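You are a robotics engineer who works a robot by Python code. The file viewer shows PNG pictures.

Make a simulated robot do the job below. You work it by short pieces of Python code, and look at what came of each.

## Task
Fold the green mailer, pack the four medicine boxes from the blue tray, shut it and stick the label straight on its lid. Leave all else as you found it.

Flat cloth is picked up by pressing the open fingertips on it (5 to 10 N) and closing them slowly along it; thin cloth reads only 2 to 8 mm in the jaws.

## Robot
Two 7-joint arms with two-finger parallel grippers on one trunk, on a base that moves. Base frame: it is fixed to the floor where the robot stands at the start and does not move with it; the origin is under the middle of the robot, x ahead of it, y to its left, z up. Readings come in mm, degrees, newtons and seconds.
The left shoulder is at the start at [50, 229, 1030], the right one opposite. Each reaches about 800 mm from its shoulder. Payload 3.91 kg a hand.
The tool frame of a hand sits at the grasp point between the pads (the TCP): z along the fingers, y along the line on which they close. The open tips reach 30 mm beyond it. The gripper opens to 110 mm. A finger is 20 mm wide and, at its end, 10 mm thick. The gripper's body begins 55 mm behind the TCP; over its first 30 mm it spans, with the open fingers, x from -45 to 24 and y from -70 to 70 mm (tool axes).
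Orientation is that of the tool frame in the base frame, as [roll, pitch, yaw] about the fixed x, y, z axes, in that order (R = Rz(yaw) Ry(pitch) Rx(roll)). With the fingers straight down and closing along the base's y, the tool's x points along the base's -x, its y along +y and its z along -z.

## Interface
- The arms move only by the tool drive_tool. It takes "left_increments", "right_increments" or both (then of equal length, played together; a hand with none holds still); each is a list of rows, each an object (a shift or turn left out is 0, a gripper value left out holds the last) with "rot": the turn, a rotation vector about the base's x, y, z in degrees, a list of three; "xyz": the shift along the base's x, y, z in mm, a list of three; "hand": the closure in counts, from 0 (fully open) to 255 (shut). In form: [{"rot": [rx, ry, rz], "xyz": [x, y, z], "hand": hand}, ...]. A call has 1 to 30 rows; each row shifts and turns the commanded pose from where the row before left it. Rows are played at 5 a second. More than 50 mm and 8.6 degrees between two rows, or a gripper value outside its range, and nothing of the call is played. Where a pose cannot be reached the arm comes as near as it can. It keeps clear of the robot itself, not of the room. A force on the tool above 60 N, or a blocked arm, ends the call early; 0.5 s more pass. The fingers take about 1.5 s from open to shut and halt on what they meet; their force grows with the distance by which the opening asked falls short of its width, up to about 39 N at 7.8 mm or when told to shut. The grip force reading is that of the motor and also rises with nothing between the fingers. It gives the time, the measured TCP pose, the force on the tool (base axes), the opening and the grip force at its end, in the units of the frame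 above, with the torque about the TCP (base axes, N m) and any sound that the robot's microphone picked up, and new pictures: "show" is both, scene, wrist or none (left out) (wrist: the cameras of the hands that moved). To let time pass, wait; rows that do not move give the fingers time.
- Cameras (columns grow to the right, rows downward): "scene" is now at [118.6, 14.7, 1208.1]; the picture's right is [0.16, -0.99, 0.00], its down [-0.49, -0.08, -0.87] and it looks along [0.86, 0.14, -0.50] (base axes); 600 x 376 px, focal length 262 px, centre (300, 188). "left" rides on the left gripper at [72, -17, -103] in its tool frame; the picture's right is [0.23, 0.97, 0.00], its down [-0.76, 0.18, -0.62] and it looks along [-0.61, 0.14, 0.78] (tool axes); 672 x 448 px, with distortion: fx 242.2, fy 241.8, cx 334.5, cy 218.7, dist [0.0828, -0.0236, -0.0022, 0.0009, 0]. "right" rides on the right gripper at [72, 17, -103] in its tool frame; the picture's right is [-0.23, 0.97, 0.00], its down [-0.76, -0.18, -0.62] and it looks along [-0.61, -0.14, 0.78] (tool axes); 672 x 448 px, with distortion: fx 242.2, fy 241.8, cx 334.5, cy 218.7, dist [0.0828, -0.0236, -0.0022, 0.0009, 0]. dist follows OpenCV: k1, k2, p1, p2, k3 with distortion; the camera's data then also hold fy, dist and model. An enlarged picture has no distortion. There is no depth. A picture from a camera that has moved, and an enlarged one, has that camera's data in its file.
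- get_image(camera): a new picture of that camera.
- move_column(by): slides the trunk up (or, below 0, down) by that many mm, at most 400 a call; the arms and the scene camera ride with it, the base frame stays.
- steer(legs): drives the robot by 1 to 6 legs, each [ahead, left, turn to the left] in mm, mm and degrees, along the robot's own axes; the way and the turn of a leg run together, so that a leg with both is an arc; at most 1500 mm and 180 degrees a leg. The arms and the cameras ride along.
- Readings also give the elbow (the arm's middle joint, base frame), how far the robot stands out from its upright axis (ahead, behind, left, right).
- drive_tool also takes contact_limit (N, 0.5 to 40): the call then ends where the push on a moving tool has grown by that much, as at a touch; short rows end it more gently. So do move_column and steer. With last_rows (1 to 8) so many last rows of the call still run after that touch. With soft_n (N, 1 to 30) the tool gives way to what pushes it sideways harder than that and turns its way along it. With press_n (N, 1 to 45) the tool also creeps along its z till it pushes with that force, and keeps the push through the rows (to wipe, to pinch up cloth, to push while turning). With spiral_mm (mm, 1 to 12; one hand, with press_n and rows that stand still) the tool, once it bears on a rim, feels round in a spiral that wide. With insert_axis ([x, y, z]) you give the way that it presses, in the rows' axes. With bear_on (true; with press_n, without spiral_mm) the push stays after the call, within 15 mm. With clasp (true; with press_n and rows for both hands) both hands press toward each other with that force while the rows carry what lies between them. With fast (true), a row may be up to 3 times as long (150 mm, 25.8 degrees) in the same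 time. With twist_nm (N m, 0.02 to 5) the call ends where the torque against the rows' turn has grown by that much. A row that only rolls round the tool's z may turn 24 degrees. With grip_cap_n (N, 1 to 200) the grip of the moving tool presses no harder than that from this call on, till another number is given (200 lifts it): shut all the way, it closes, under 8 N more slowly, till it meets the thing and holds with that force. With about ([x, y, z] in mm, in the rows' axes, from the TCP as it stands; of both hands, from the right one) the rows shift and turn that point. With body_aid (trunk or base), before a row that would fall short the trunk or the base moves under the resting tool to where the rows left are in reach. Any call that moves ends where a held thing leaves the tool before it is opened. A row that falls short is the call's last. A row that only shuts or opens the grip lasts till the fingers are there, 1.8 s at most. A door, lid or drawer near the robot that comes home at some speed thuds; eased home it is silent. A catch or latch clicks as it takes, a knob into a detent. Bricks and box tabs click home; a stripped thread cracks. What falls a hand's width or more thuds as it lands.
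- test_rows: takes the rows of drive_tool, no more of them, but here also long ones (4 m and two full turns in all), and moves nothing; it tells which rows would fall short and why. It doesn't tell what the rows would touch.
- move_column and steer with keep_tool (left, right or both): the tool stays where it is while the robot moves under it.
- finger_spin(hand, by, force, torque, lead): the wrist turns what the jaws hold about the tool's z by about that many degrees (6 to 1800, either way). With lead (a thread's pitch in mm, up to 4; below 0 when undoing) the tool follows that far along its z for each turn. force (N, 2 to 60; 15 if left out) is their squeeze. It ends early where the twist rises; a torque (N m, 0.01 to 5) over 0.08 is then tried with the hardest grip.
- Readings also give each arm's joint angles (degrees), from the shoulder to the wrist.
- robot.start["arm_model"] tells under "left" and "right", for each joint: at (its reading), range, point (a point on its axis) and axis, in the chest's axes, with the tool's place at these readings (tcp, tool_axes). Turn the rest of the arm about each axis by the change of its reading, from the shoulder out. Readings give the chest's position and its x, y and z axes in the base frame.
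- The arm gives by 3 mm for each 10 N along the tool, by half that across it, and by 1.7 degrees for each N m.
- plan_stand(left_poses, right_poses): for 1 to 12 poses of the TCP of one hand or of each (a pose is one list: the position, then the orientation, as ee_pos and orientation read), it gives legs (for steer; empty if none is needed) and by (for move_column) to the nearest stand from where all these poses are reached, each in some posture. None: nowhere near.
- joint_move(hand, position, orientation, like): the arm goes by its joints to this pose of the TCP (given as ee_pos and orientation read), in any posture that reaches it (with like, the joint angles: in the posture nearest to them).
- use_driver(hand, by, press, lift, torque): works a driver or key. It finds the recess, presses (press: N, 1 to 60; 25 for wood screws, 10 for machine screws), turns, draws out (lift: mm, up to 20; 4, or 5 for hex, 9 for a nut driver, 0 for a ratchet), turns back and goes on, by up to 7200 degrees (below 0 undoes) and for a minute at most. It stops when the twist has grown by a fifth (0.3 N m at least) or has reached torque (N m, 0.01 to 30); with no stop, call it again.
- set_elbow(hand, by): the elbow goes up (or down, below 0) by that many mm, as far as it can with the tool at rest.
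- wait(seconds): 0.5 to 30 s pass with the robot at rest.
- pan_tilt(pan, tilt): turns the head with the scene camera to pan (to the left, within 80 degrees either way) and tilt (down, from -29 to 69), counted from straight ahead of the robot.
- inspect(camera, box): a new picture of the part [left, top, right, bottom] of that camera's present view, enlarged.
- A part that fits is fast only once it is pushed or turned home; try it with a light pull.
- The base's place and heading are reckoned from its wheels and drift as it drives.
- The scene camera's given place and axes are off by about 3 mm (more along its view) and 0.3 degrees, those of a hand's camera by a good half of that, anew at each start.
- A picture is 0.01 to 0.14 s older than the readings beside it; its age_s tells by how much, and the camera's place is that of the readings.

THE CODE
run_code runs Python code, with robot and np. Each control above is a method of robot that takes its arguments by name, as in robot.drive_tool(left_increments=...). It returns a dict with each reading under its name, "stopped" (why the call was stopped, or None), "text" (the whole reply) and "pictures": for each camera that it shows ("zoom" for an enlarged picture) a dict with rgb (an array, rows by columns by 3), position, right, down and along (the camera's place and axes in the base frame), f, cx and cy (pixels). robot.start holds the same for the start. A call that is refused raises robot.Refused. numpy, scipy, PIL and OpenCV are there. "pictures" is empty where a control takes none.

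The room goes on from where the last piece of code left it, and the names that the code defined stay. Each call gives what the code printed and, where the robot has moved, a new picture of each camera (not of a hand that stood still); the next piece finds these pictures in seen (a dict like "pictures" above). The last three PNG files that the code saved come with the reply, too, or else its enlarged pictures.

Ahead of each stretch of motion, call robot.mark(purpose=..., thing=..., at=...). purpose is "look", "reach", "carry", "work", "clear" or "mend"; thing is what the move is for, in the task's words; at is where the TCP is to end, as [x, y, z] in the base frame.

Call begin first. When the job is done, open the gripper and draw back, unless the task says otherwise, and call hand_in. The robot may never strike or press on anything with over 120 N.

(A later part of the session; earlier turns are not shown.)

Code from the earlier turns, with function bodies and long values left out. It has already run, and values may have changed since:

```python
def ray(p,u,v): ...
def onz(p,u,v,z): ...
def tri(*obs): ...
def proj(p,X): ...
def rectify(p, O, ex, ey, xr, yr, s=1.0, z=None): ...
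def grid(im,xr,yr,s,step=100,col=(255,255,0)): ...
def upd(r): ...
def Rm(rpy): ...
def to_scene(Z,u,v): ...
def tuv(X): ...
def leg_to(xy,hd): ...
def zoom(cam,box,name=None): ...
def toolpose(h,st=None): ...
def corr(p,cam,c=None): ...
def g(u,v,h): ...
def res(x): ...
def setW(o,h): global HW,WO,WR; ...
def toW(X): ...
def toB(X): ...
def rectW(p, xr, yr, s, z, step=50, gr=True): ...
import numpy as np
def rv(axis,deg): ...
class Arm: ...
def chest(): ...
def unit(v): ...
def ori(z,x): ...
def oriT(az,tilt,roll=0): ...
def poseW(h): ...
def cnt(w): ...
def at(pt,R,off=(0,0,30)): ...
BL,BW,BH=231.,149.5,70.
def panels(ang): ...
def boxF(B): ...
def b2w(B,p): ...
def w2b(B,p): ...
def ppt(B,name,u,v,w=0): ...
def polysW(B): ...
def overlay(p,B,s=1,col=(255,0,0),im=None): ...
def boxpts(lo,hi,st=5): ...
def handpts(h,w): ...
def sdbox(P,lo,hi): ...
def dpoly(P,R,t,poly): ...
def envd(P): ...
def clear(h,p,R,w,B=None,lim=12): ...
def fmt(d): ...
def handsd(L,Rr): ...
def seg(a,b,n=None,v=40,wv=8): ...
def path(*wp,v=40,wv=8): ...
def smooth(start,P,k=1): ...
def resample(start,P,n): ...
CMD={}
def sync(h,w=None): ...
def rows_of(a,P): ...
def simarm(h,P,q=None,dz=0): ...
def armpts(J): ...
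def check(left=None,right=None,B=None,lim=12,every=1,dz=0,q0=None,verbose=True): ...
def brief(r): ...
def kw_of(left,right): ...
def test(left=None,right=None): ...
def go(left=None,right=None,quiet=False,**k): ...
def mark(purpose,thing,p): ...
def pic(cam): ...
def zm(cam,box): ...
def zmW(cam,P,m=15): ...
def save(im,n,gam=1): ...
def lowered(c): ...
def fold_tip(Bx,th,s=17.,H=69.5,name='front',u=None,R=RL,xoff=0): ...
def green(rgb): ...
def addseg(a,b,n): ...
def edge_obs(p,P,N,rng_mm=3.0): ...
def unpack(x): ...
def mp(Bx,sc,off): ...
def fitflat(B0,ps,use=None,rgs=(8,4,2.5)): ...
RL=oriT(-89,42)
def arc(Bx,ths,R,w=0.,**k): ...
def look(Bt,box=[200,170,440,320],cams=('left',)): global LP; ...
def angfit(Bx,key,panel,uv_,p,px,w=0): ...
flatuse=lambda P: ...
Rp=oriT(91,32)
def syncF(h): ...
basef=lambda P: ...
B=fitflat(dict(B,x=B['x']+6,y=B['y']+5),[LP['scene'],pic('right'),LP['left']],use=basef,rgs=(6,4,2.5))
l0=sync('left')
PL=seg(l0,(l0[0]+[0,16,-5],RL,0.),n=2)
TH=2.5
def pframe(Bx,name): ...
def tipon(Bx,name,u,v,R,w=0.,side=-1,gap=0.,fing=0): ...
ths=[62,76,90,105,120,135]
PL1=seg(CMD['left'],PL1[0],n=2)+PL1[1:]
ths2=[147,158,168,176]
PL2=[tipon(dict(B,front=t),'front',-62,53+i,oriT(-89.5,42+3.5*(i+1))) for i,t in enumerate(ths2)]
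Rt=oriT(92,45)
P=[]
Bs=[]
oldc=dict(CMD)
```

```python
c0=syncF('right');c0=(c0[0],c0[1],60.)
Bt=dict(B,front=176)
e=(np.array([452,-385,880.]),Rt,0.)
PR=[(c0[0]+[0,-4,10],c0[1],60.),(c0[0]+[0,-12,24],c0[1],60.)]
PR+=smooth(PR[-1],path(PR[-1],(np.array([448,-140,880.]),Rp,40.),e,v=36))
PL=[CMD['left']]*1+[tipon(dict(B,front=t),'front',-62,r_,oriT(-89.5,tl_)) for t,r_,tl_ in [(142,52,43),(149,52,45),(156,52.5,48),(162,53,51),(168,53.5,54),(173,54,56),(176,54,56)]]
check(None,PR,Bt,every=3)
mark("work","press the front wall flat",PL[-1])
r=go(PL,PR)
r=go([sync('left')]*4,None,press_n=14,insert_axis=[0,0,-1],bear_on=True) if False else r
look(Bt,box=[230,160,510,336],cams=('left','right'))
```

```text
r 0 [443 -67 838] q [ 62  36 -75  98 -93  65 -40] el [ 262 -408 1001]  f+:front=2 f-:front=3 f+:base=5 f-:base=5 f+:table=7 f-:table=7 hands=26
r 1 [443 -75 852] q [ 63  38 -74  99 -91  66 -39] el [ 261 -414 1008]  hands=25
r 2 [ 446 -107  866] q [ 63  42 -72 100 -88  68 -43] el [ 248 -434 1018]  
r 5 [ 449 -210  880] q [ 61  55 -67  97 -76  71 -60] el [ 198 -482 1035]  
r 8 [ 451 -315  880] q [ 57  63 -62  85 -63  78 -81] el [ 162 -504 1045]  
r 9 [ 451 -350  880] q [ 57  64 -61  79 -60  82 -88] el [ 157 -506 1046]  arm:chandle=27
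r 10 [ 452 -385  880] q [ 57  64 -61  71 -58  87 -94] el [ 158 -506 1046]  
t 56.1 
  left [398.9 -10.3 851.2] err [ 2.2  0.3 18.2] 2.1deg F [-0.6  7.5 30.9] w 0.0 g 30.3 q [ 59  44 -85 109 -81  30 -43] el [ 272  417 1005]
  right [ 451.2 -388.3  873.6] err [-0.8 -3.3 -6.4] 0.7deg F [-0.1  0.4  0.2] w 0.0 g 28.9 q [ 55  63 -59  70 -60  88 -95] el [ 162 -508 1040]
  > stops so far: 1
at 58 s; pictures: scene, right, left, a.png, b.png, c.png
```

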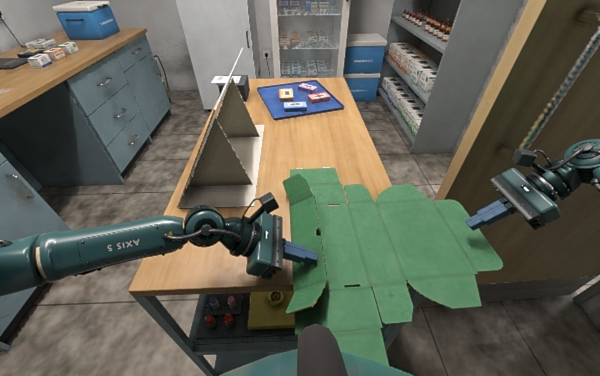

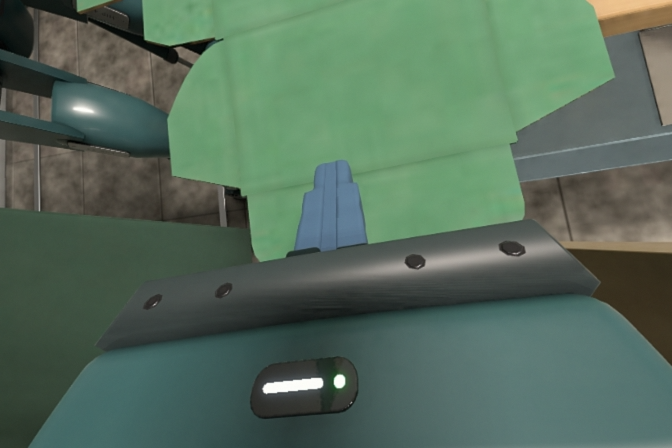

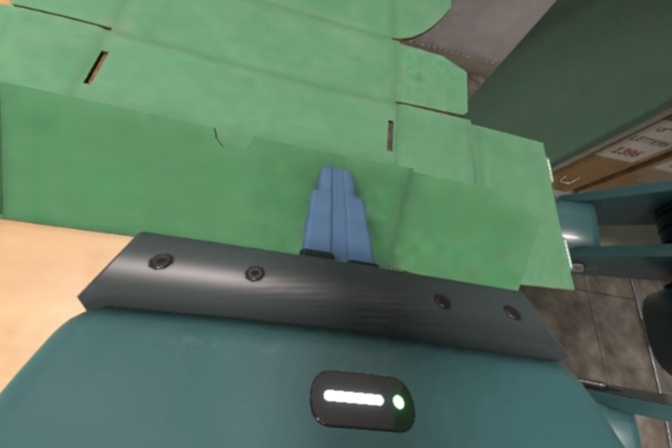

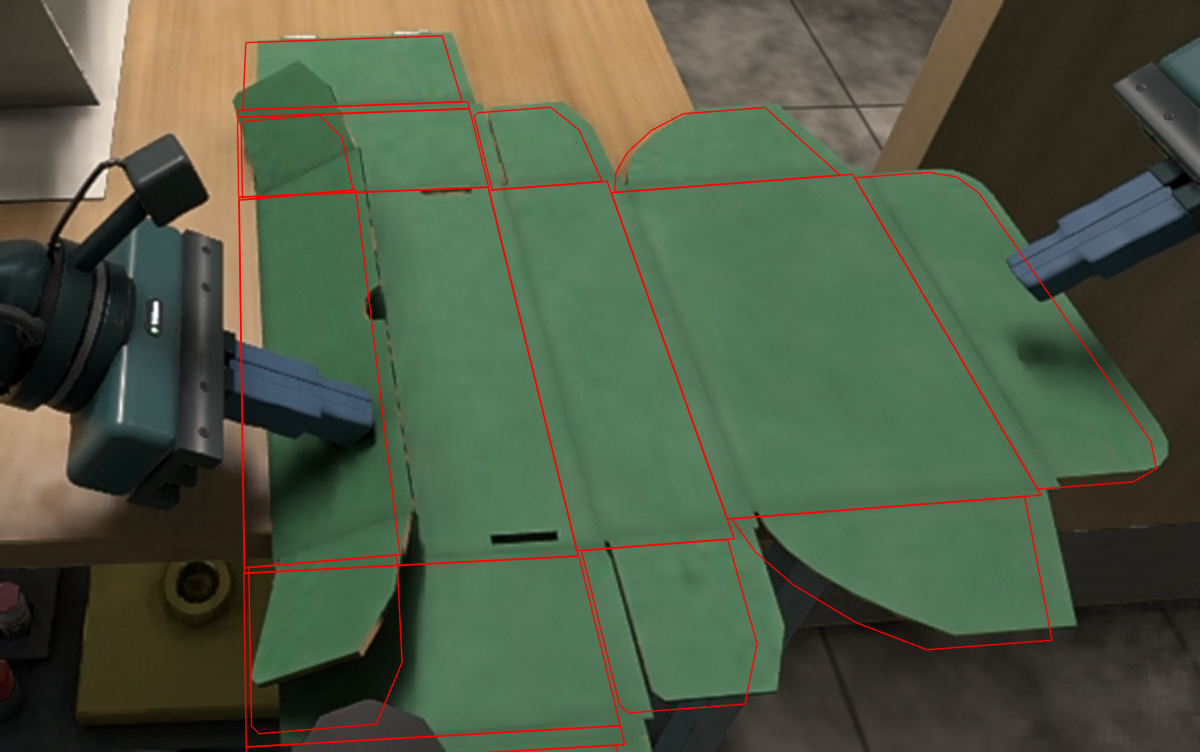

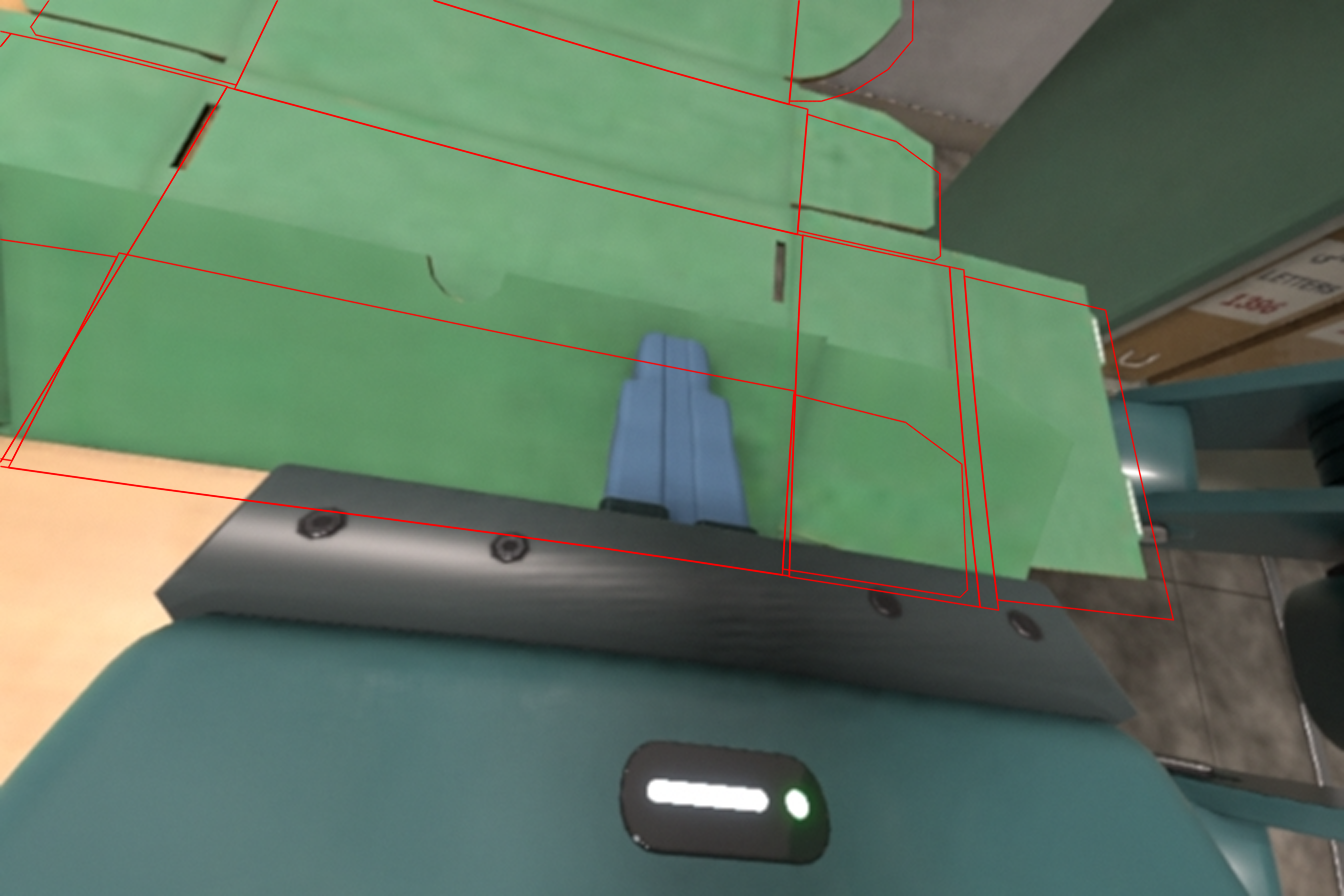

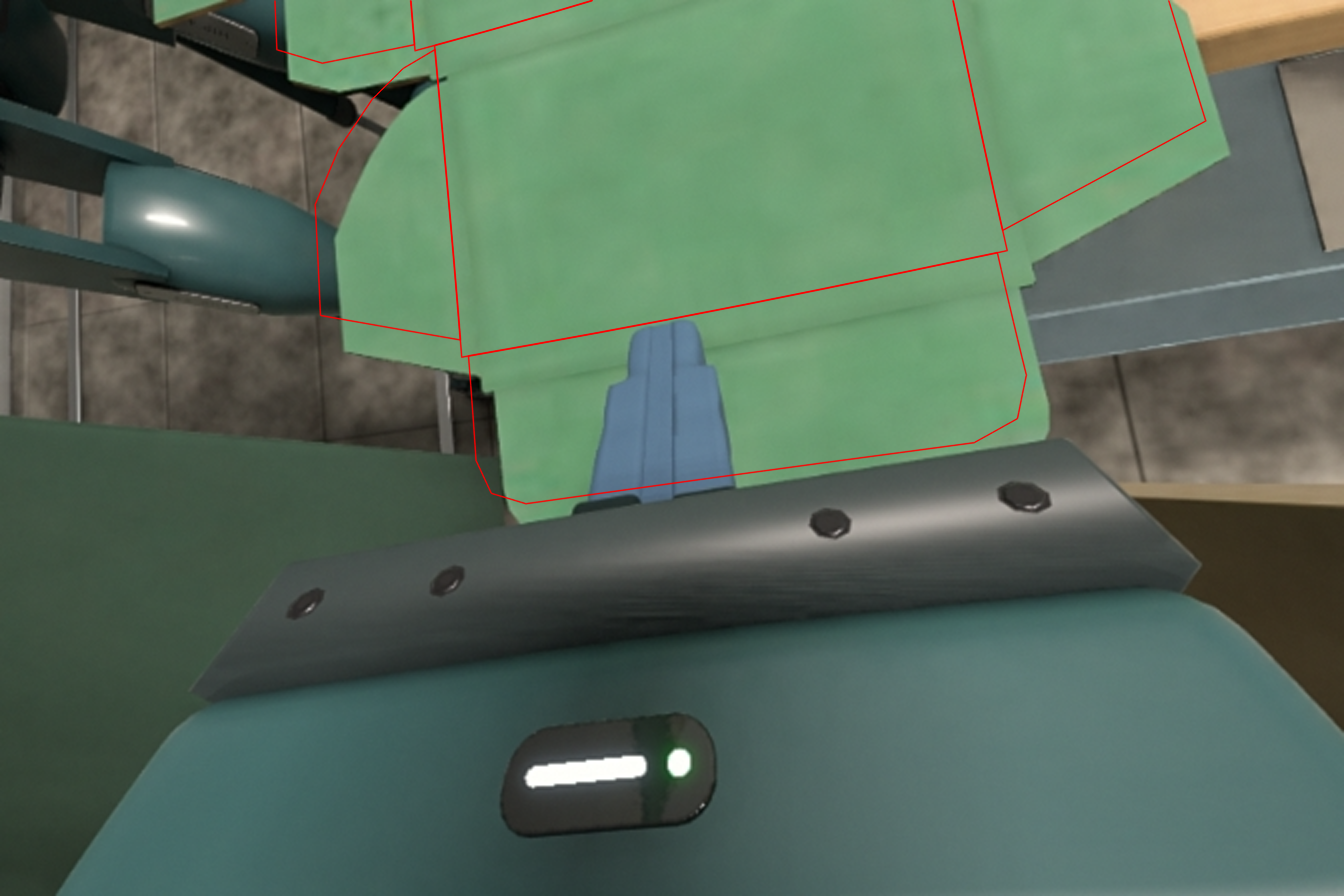

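```python
l0=CMD['left'];mark("work","hold the front wall down",l0)
r=go([(l0[0]+[0,0,5],l0[1],0.),(l0[0]+[0,0,9.5],l0[1],0.)],None)
look(dict(B,front=150),box=[260,160,420,330],cams=('left',))
B=fitflat(dict(B,y=B['y']-11,x=B['x']+2),[LP['scene'],pic('right'),LP['left']],use=lambda P:(P[:,1]>0)&(P[:,1]<76)&(P[:,0]<120),rgs=(8,4,2.5))
p,R=poseW('left');t=w2b(B,p+R@[-10,0,30]);print(t,np.degrees(np.arctan2(t[2],-(t[1]+BW/2))))
save(overlay(LP['scene'],dict(B,front=150,frontR=-15,frontL=-15),2),'a.png');save(overlay(LP['left'],dict(B,front=150,frontR=-15,frontL=-15),2),'b.png')
```

```text
t 59.7 
  left [398.5 -11.9 849.4] err [ 1.7 -1.3  6.9] 1.1deg F [ 1.7  0.4 10.9] w 0.0 g 29.8 q [ 60  44 -86 110 -82  31 -41] el [ 276  418 1002]
  right [ 453.7 -388.6  873.7] err [ 1.7 -3.6 -6.3] 0.7deg F [-0.3  0.2 -0.1] w 0.0 g 28.9 q [ 55  63 -59  70 -60  88 -94] el [ 162 -508 1040]
  > stops so far: 1
fit {'x': 462.6, 'y': -68.0, 'z': 802.5, 'yaw': 181.4, 'front': 66.0, 'back': 3.0} 40 med 0.40
[ 62.7 -37.9  22.1] 148.970253612396
at 60 s; pictures: scene, a.png, b.png
```

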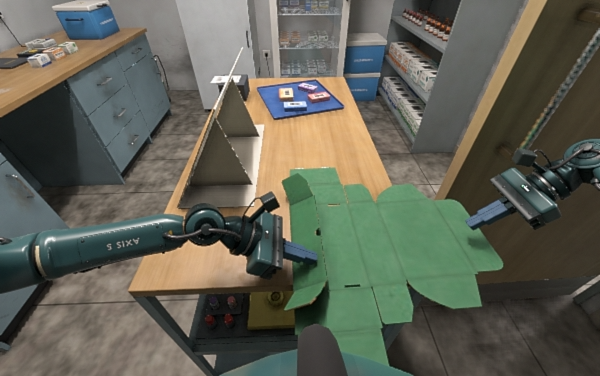

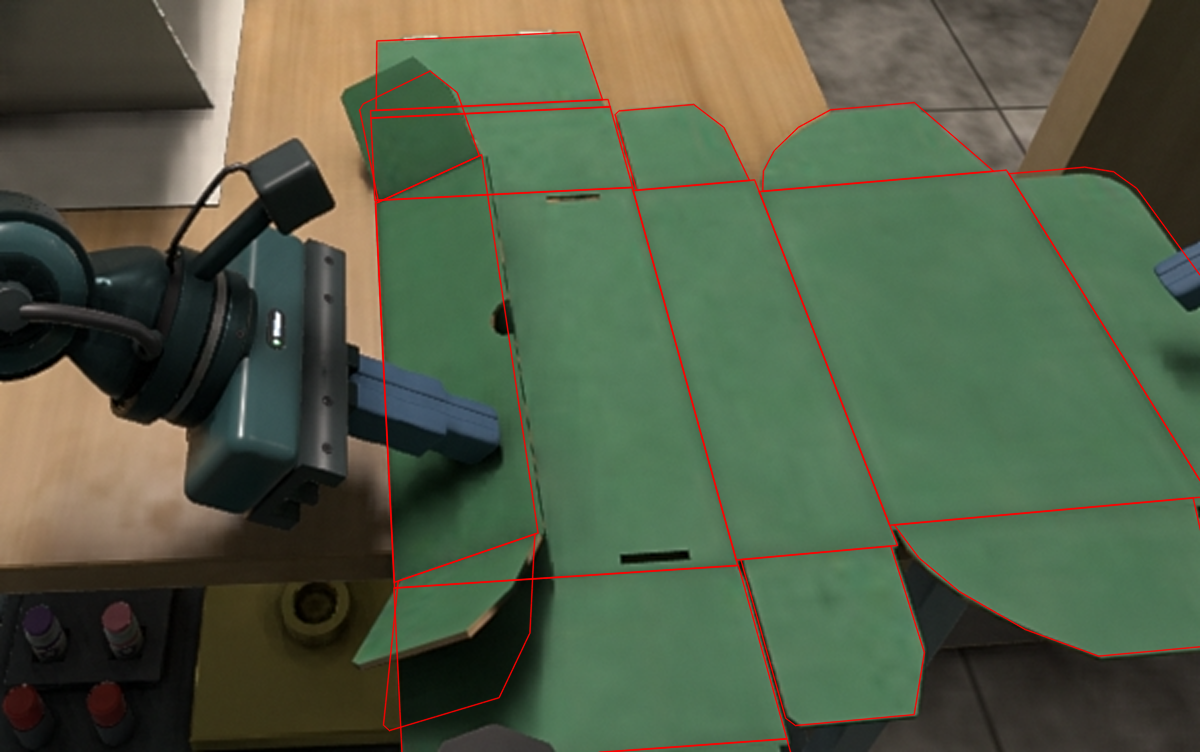

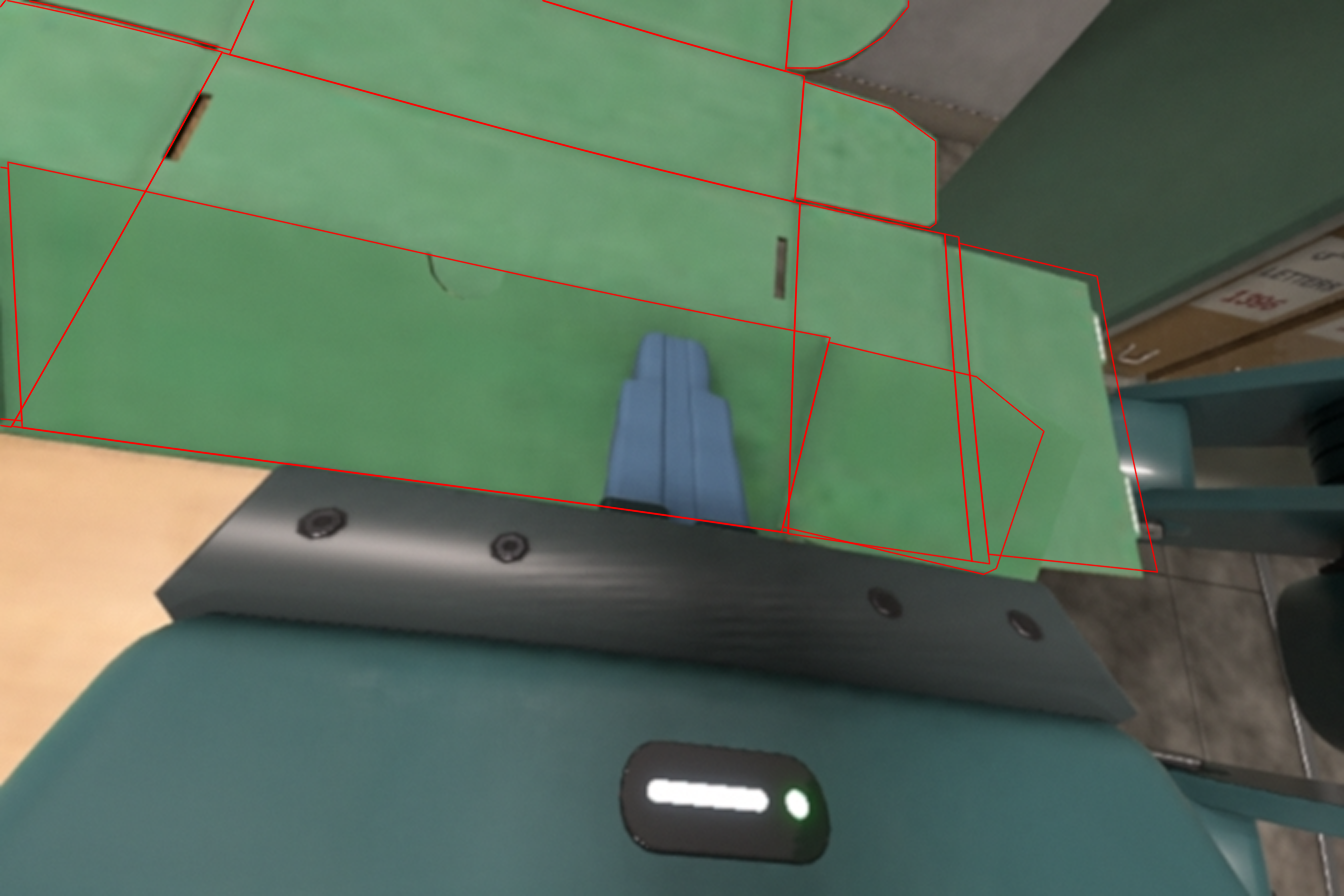

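```python
B.update(front=151,frontR=-35,frontL=-35)
Rc=pic('right');save(overlay(Rc,B,2),'c.png')
print(angfit(B,'back','lid',(103.5,143.5),Rc,(483/2,392/2)),angfit(B,'back','lid',(-103.5,143.5),Rc,(1034/2,284/2)))
sync('right')
Rt=oriT(91.4,45);U=18
def polar(Bx,th,r,R=Rt,u=U): return (at(ppt(dict(Bx,back=th),'back',u,r,-TH),R,(10,0,30)),R,0.)
def edge(Bx,th,s=26,R=Rt,u=U): return (at(ppt(dict(Bx,back=th),'back',u,278.5,-TH),R,(10,0,30-s)),R,0.)
e0=edge(B,3);e0=(e0[0]+[0,0,-9],Rt,0.)
w1=(np.array([e0[0][0],e0[0][1]-36,870.]),Rt,0.);w2=(e0[0]+[0,-36,4],Rt,0.)
PRa=smooth(CMD['right'],path(CMD['right'],w1,w2,v=25))+seg(w2,e0,n=2)
check(None,PRa,B,lim=25)
```

```text
(2.7, 0.9) (2.4, 1.2)
r 0 [ 454 -408  873] q [ 56  63 -59  66 -59  90 -97] el [ 162 -505 1042]  arm:chandle=29
r 1 [ 454 -428  872] q [  57   62  -58   61  -60   92 -101] el [ 165 -504 1043]  arm:chandle=29
r 2 [ 453 -448  871] q [  58   62  -59   56  -60   95 -104] el [ 170 -502 1043]  arm:chandle=31
r 3 [ 453 -462  865] q [  58   60  -59   51  -61   97 -107] el [ 176 -499 1042]  arm:chandle=33
r 4 [ 453 -467  848] q [  58   59  -60   47  -61   96 -110] el [ 181 -494 1036]  f+:tuck=24 f-:tuck=24 arm:chandle=35
r 5 [ 453 -467  827] q [  56   57  -60   44  -61   95 -113] el [ 186 -488 1027]  f+:tuck=17 f-:tuck=17 arm:chandle=37
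r 6 [ 453 -467  805] q [  55   55  -60   40  -62   95 -116] el [ 193 -481 1019]  arm:chandle=40
r 7 [ 453 -449  803] q [  53   56  -60   47  -61   92 -112] el [ 184 -486 1017]  f+:tuck=18 f-:tuck=18 arm:chandle=37
r 8 [ 453 -431  801] q [  51   57  -59   52  -60   89 -109] el [ 177 -488 1015]  f+:tuck=7 f-:tuck=7 arm:chandle=35
at 60 s; pictures: c.png
```

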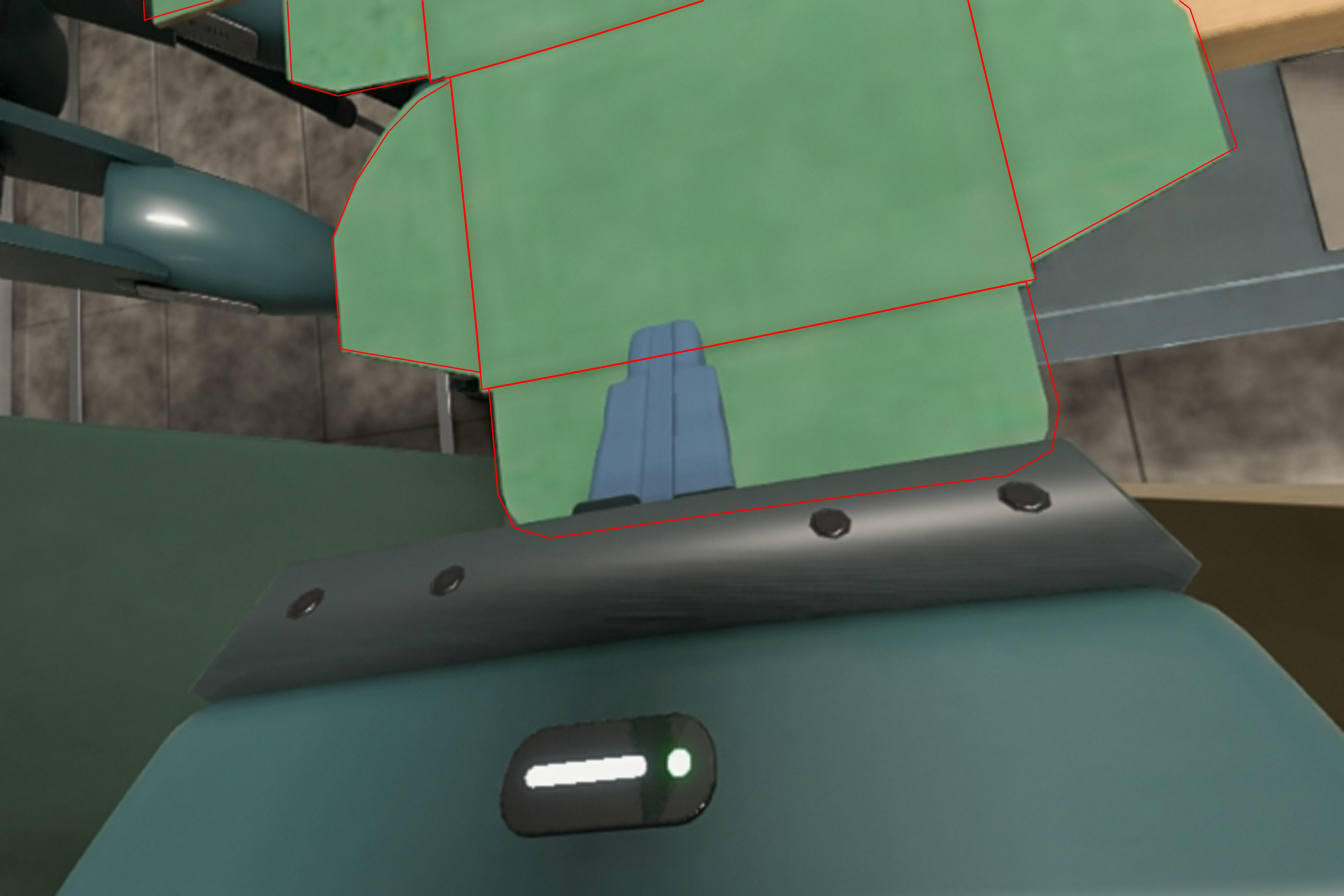

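```python
PRb=[edge(B,t) for t in (5,11,18,26,34,42)]+[polar(B,t,252) for t in (50,58,66,74,82,89,94)]
l0=CMD['left']
mark("reach","mailer lid",e0)
r=go([(l0[0]+[0,0,-1],l0[1],0.),(l0[0]+[0,0,-2],l0[1],0.)],PRa,quiet=True)
assert not r['stopped']
mark("work","fold up the back wall",PRb[-1])
r=go(None,PRb)
look(dict(B,back=88,lid=8),box=[240,90,520,330],cams=('left','right'))
```

```text
t 65.7 
  left [398.  -12.1 849.1] err [ 1.3 -1.4  8.6] 1.2deg F [ 0.3 -0.  12.8] w 0.0 g 30.5 q [ 60  44 -86 110 -82  31 -41] el [ 277  417 1001]
  right [ 445.5 -153.8 1066.2] err [-1.2  2.6 -2. ] 0.3deg F [-0.1 -0.1 -0.1] w 0.0 g 28.9 q [ 78  50 -58 100 -62  81 -43] el [ 236 -467 1083]
  > stops so far: 1
at 66 s; pictures: scene, right, a.png, b.png, c.png
```

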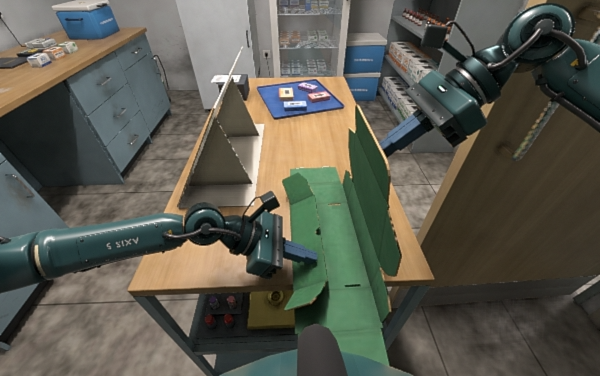

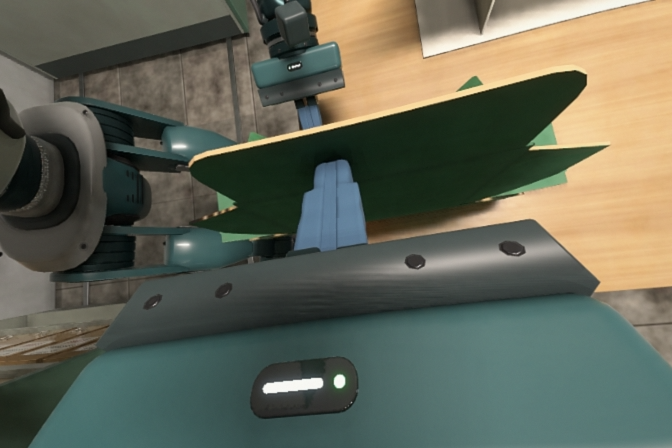

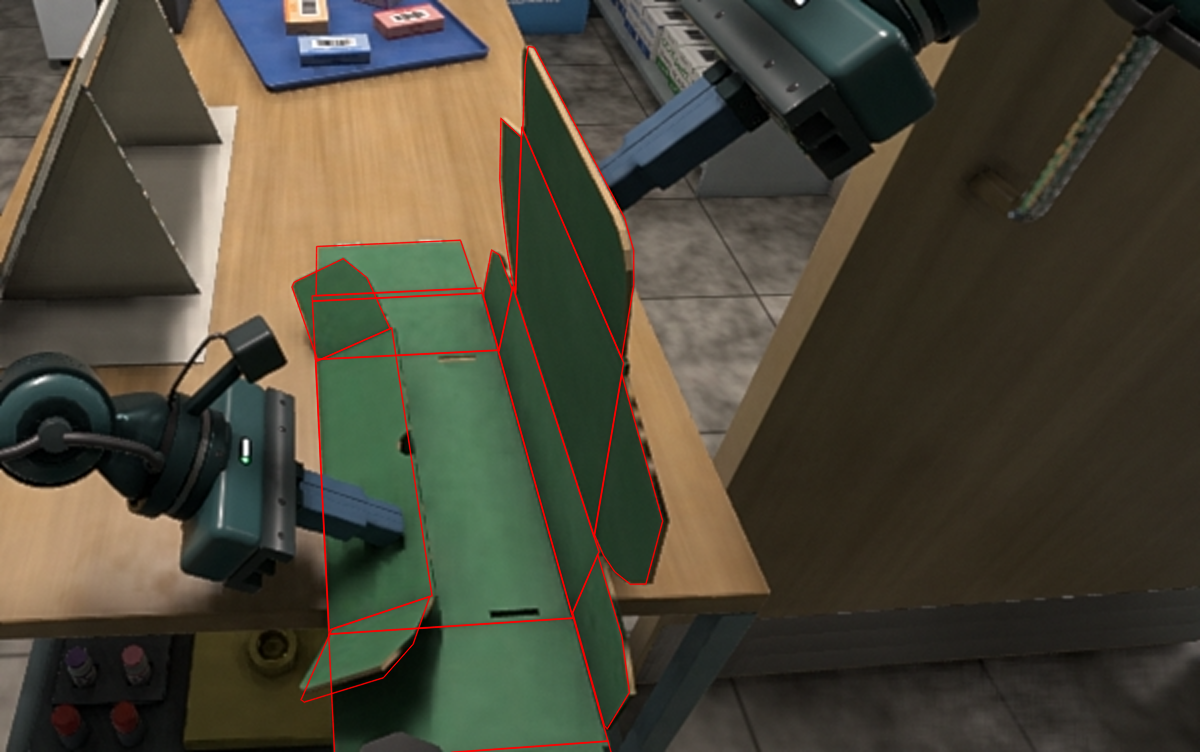

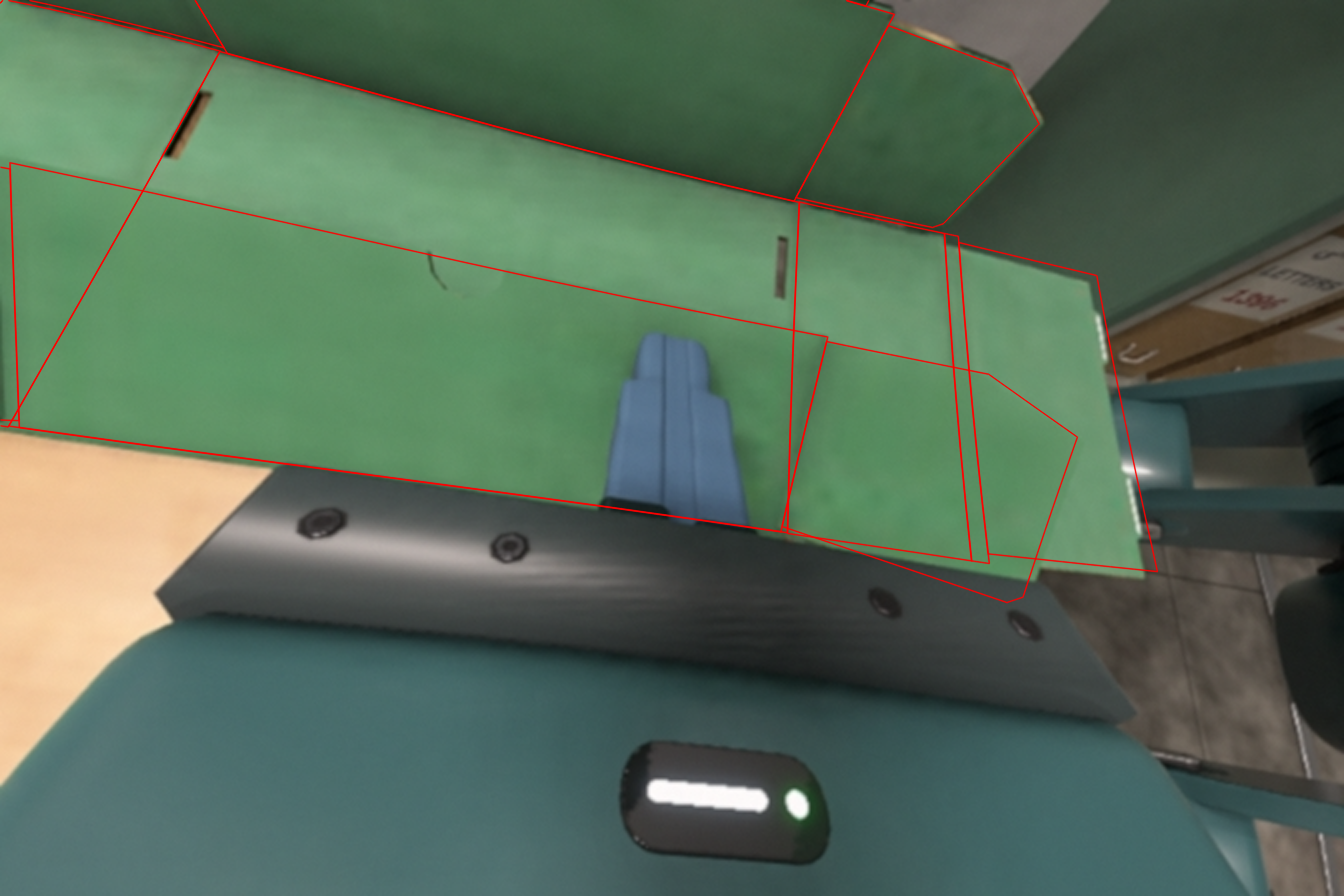

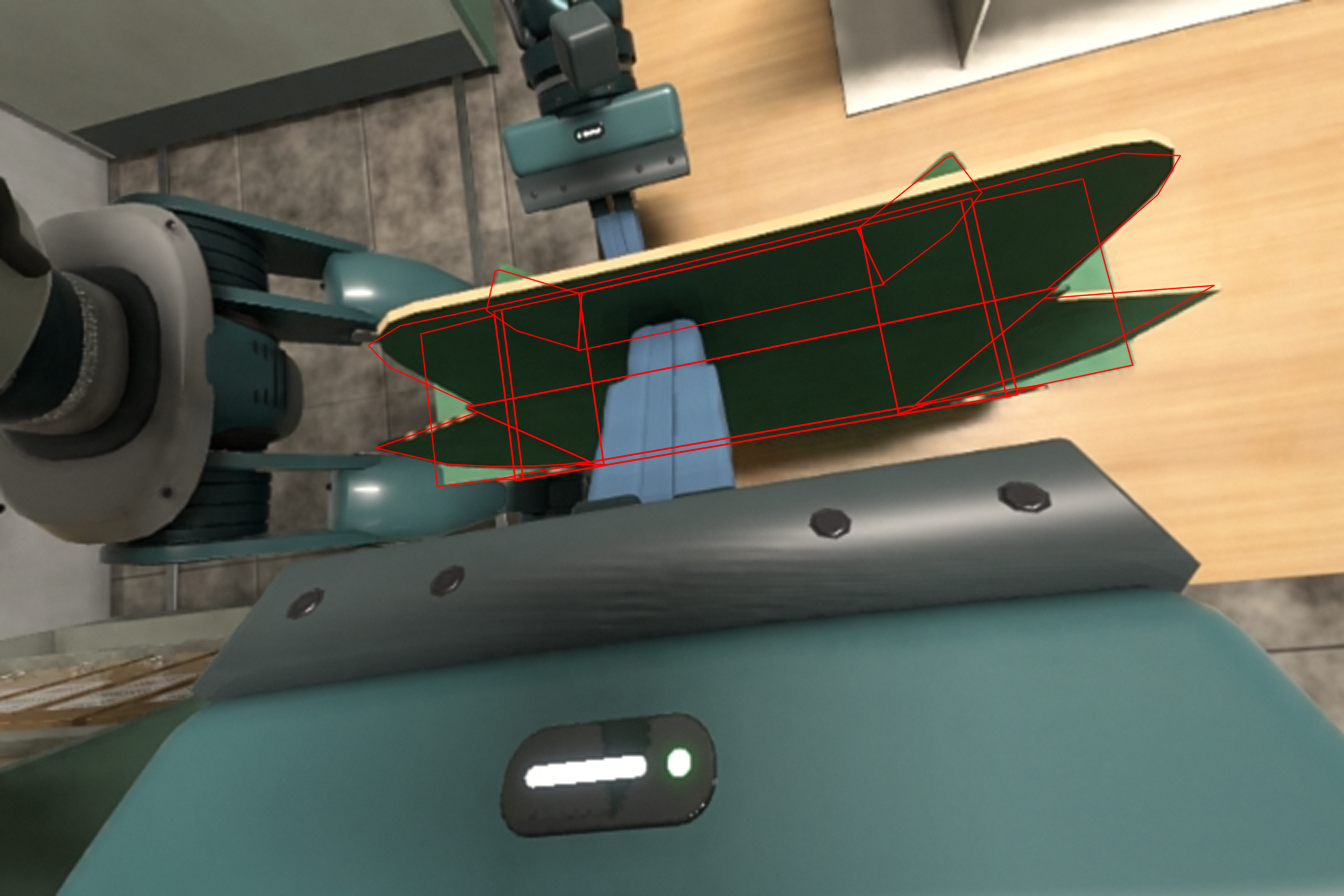

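```python
sync('right')
PRc=[polar(B,t,r_) for t,r_ in [(97,222),(99,188),(101,154),(103,120),(106,88),(109,60),(113,56),(118,55),(123,55),(128,55),(133,55),(137,55),(140,55),(140,55),(140,55)]]
bk=[92,95,98,101,105,109,113,118,123,128,133,137,140,140,140]
fr=[151]*6+[140,122,102,82,70,70,70,70,70];gp=[0]*10+[8,25,40,48,48]
Rl56=CMD['left'][1]
PLc=[CMD['left']]*6+[tipon(dict(B,front=f),'front',-62,52,Rl56,gap=g_) for f,g_ in zip(fr[6:],gp[6:])]
PLc=[(np.array([p[0],p[1],max(p[2],862. if i>9 else 0)]),R,w) for i,(p,R,w) in enumerate(PLc)]
Bs=[dict(B,back=b,lid=4,front=f,frontR=-15,frontL=-15) for b,f in zip(bk,fr)]
check(PLc,PRc,Bs,lim=25)
```

```text
l 0 [397 -11 841] q [ 60  44 -86 109 -83  31 -41] el [ 276  417 1002]  f-:front=-1 f+:front=-1 f+:base=13 f-:base=13 f+:table=15 f-:table=15
l 1 [397 -11 841] q [ 60  44 -86 109 -83  31 -41] el [ 276  417 1002]  f-:front=-1 f+:front=-1 f+:base=13 f-:base=13 f+:table=15 f-:table=15
l 2 [397 -11 841] q [ 60  44 -86 109 -83  31 -41] el [ 276  417 1002]  f-:front=-1 f+:front=-1 f+:base=13 f-:base=13 f+:table=15 f-:table=15
l 3 [397 -11 841] q [ 60  44 -86 109 -83  31 -41] el [ 276  417 1002]  f-:front=-1 f+:front=-1 f+:base=13 f-:base=13 f+:table=15 f-:table=15
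l 4 [397 -11 841] q [ 60  44 -86 109 -83  31 -41] el [ 276  417 1002]  f-:front=-1 f+:front=-1 f+:base=13 f-:base=13 f+:table=15 f-:table=15
l 5 [397 -11 841] q [ 60  44 -86 109 -83  31 -41] el [ 276  417 1002]  f-:front=-1 f+:front=-1 f+:base=13 f-:base=13 f+:table=15 f-:table=15
l 6 [399  -6 857] q [ 62  45 -86 111 -82  32 -40] el [ 276  422 1010]  f-:front=0 f+:front=0
l 7 [399   5 865] q [ 62  47 -85 112 -80  34 -41] el [ 270  431 1015]  f-:front=0 f+:front=1
l 8 [399  25 871] q [ 62  51 -83 114 -77  35 -44] el [ 258  446 1021]  f-:front=0 f+:front=0
l 9 [398  46 870] q [ 60  54 -82 114 -73  36 -49] el [ 244  458 1023]  f-:front=0 f+:front=0 cam:tuck=23
l 10 [398  65 862] q [ 58  57 -81 113 -70  37 -55] el [ 232  468 1024]  f-:front=8 f+:front=8 cam:tuck=23
l 11 [397  81 862] q [ 57  59 -79 114 -67  38 -58] el [ 221  476 1027]  f-:front=23 f+:front=23
l 12 [397  95 862] q [ 56  61 -78 113 -64  39 -61] el [ 212  483 1030]  
l 13 [397 103 862] q [ 55  62 -78 113 -63  40 -63] el [ 208  486 1032]  
l 14 [397 103 862] q [ 55  62 -78 113 -63  40 -63] el [ 208  486 1032]  
r 0 [ 446 -147 1037] q [ 74  50 -60 102 -65  77 -44] el [ 235 -467 1072]  f-:tuck=-1 f+:tuck=-1 f-:lid=0 f+:lid=0
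r 1 [ 446 -145 1003] q [ 70  51 -61 103 -67  74 -47] el [ 230 -469 1059]  f+:lid=-1 f-:lid=-1 f+:tuck=18 f-:tuck=18
r 2 [ 446 -145  968] q [ 67  51 -62 103 -69  71 -50] el [ 224 -470 1046]  f-:lid=-0 f+:lid=-0
r 3 [ 446 -147  934] q [ 63  51 -64 102 -71  68 -53] el [ 218 -470 1034]  f+:lid=-0 f-:lid=-0
r 4 [ 447 -150  902] q [ 60  51 -65 100 -72  66 -56] el [ 213 -469 1022]  f+:lid=0 f-:lid=0 f+:back=8 f-:back=8
r 5 [ 447 -154  874] q [ 57  51 -66  98 -72  64 -60] el [ 209 -468 1013]  f+:back=0 f-:back=0 f+:lid=10 f-:lid=10
r 6 [ 447 -152  869] q [ 57  51 -66  98 -73  64 -60] el [ 210 -467 1010]  f+:back=0 f-:back=0 f+:lid=14 f-:lid=14
r 7 [ 446 -148  866] q [ 56  50 -66  98 -73  63 -60] el [ 211 -465 1009]  f+:back=0 f-:back=1 f+:lid=15 f-:lid=15
r 8 [ 446 -144  864] q [ 56  50 -67  98 -74  63 -59] el [ 213 -463 1007]  f+:back=0 f-:back=0 f+:lid=15 f-:lid=15
r 9 [ 446 -140  862] q [ 56  49 -67  98 -74  62 -59] el [ 214 -461 1006]  f+:back=0 f-:back=0 f+:lid=15 f-:lid=15
r 10 [ 446 -136  859] q [ 56  49 -67  98 -75  62 -59] el [ 216 -459 1004]  f+:back=0 f-:back=0 f+:lid=15 f-:lid=15
r 11 [ 446 -133  856] q [ 56  48 -67  98 -75  61 -59] el [ 217 -457 1002]  f+:back=-0 f-:back=-0 f+:lid=15 f-:lid=15
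r 12 [ 446 -131  854] q [ 56  48 -68  98 -75  61 -59] el [ 218 -456 1001]  f+:back=-1 f-:back=-1 f+:lid=15 f-:lid=15 f+:base=23 f-:base=23
r 13 [ 446 -131  854] q [ 56  48 -68  98 -75  61 -59] el [ 218 -456 1001]  f+:back=-1 f-:back=-1 f+:lid=15 f-:lid=15 f+:base=23 f-:base=23
r 14 [ 446 -131  854] q [ 56  48 -68  98 -75  61 -59] el [ 218 -456 1001]  f+:back=-1 f-:back=-1 f+:lid=15 f-:lid=15 f+:base=23 f-:base=23
at 66 s; pictures: none, as the robot has not moved
```

```python
mark("work","fold over the back wall",PRc[-1])
r=go(PLc,PRc)
look(dict(B,back=138,lid=4,front=73,frontR=-12,frontL=-12),box=[200,130,460,340],cams=('left','right'))
```

```text
t 69.7 
  left [393.8 100.6 861.9] err [-3.  -2.1 -0.1] 0.3deg F [ 0.8  0.8 -0.1] w 0.0 g 30.2 q [ 55  62 -77 114 -64  40 -62] el [ 207  484 1026]
  right [ 445.2 -130.7  856.1] err [-0.8  0.2  2.2] 0.3deg F [-0.1 -0.2  0. ] w 0.0 g 29.4 q [ 56  48 -67  98 -75  61 -58] el [ 216 -459 1003]
  > stops so far: 1
at 70 s; pictures: scene, right, left, a.png, b.png, c.png
```

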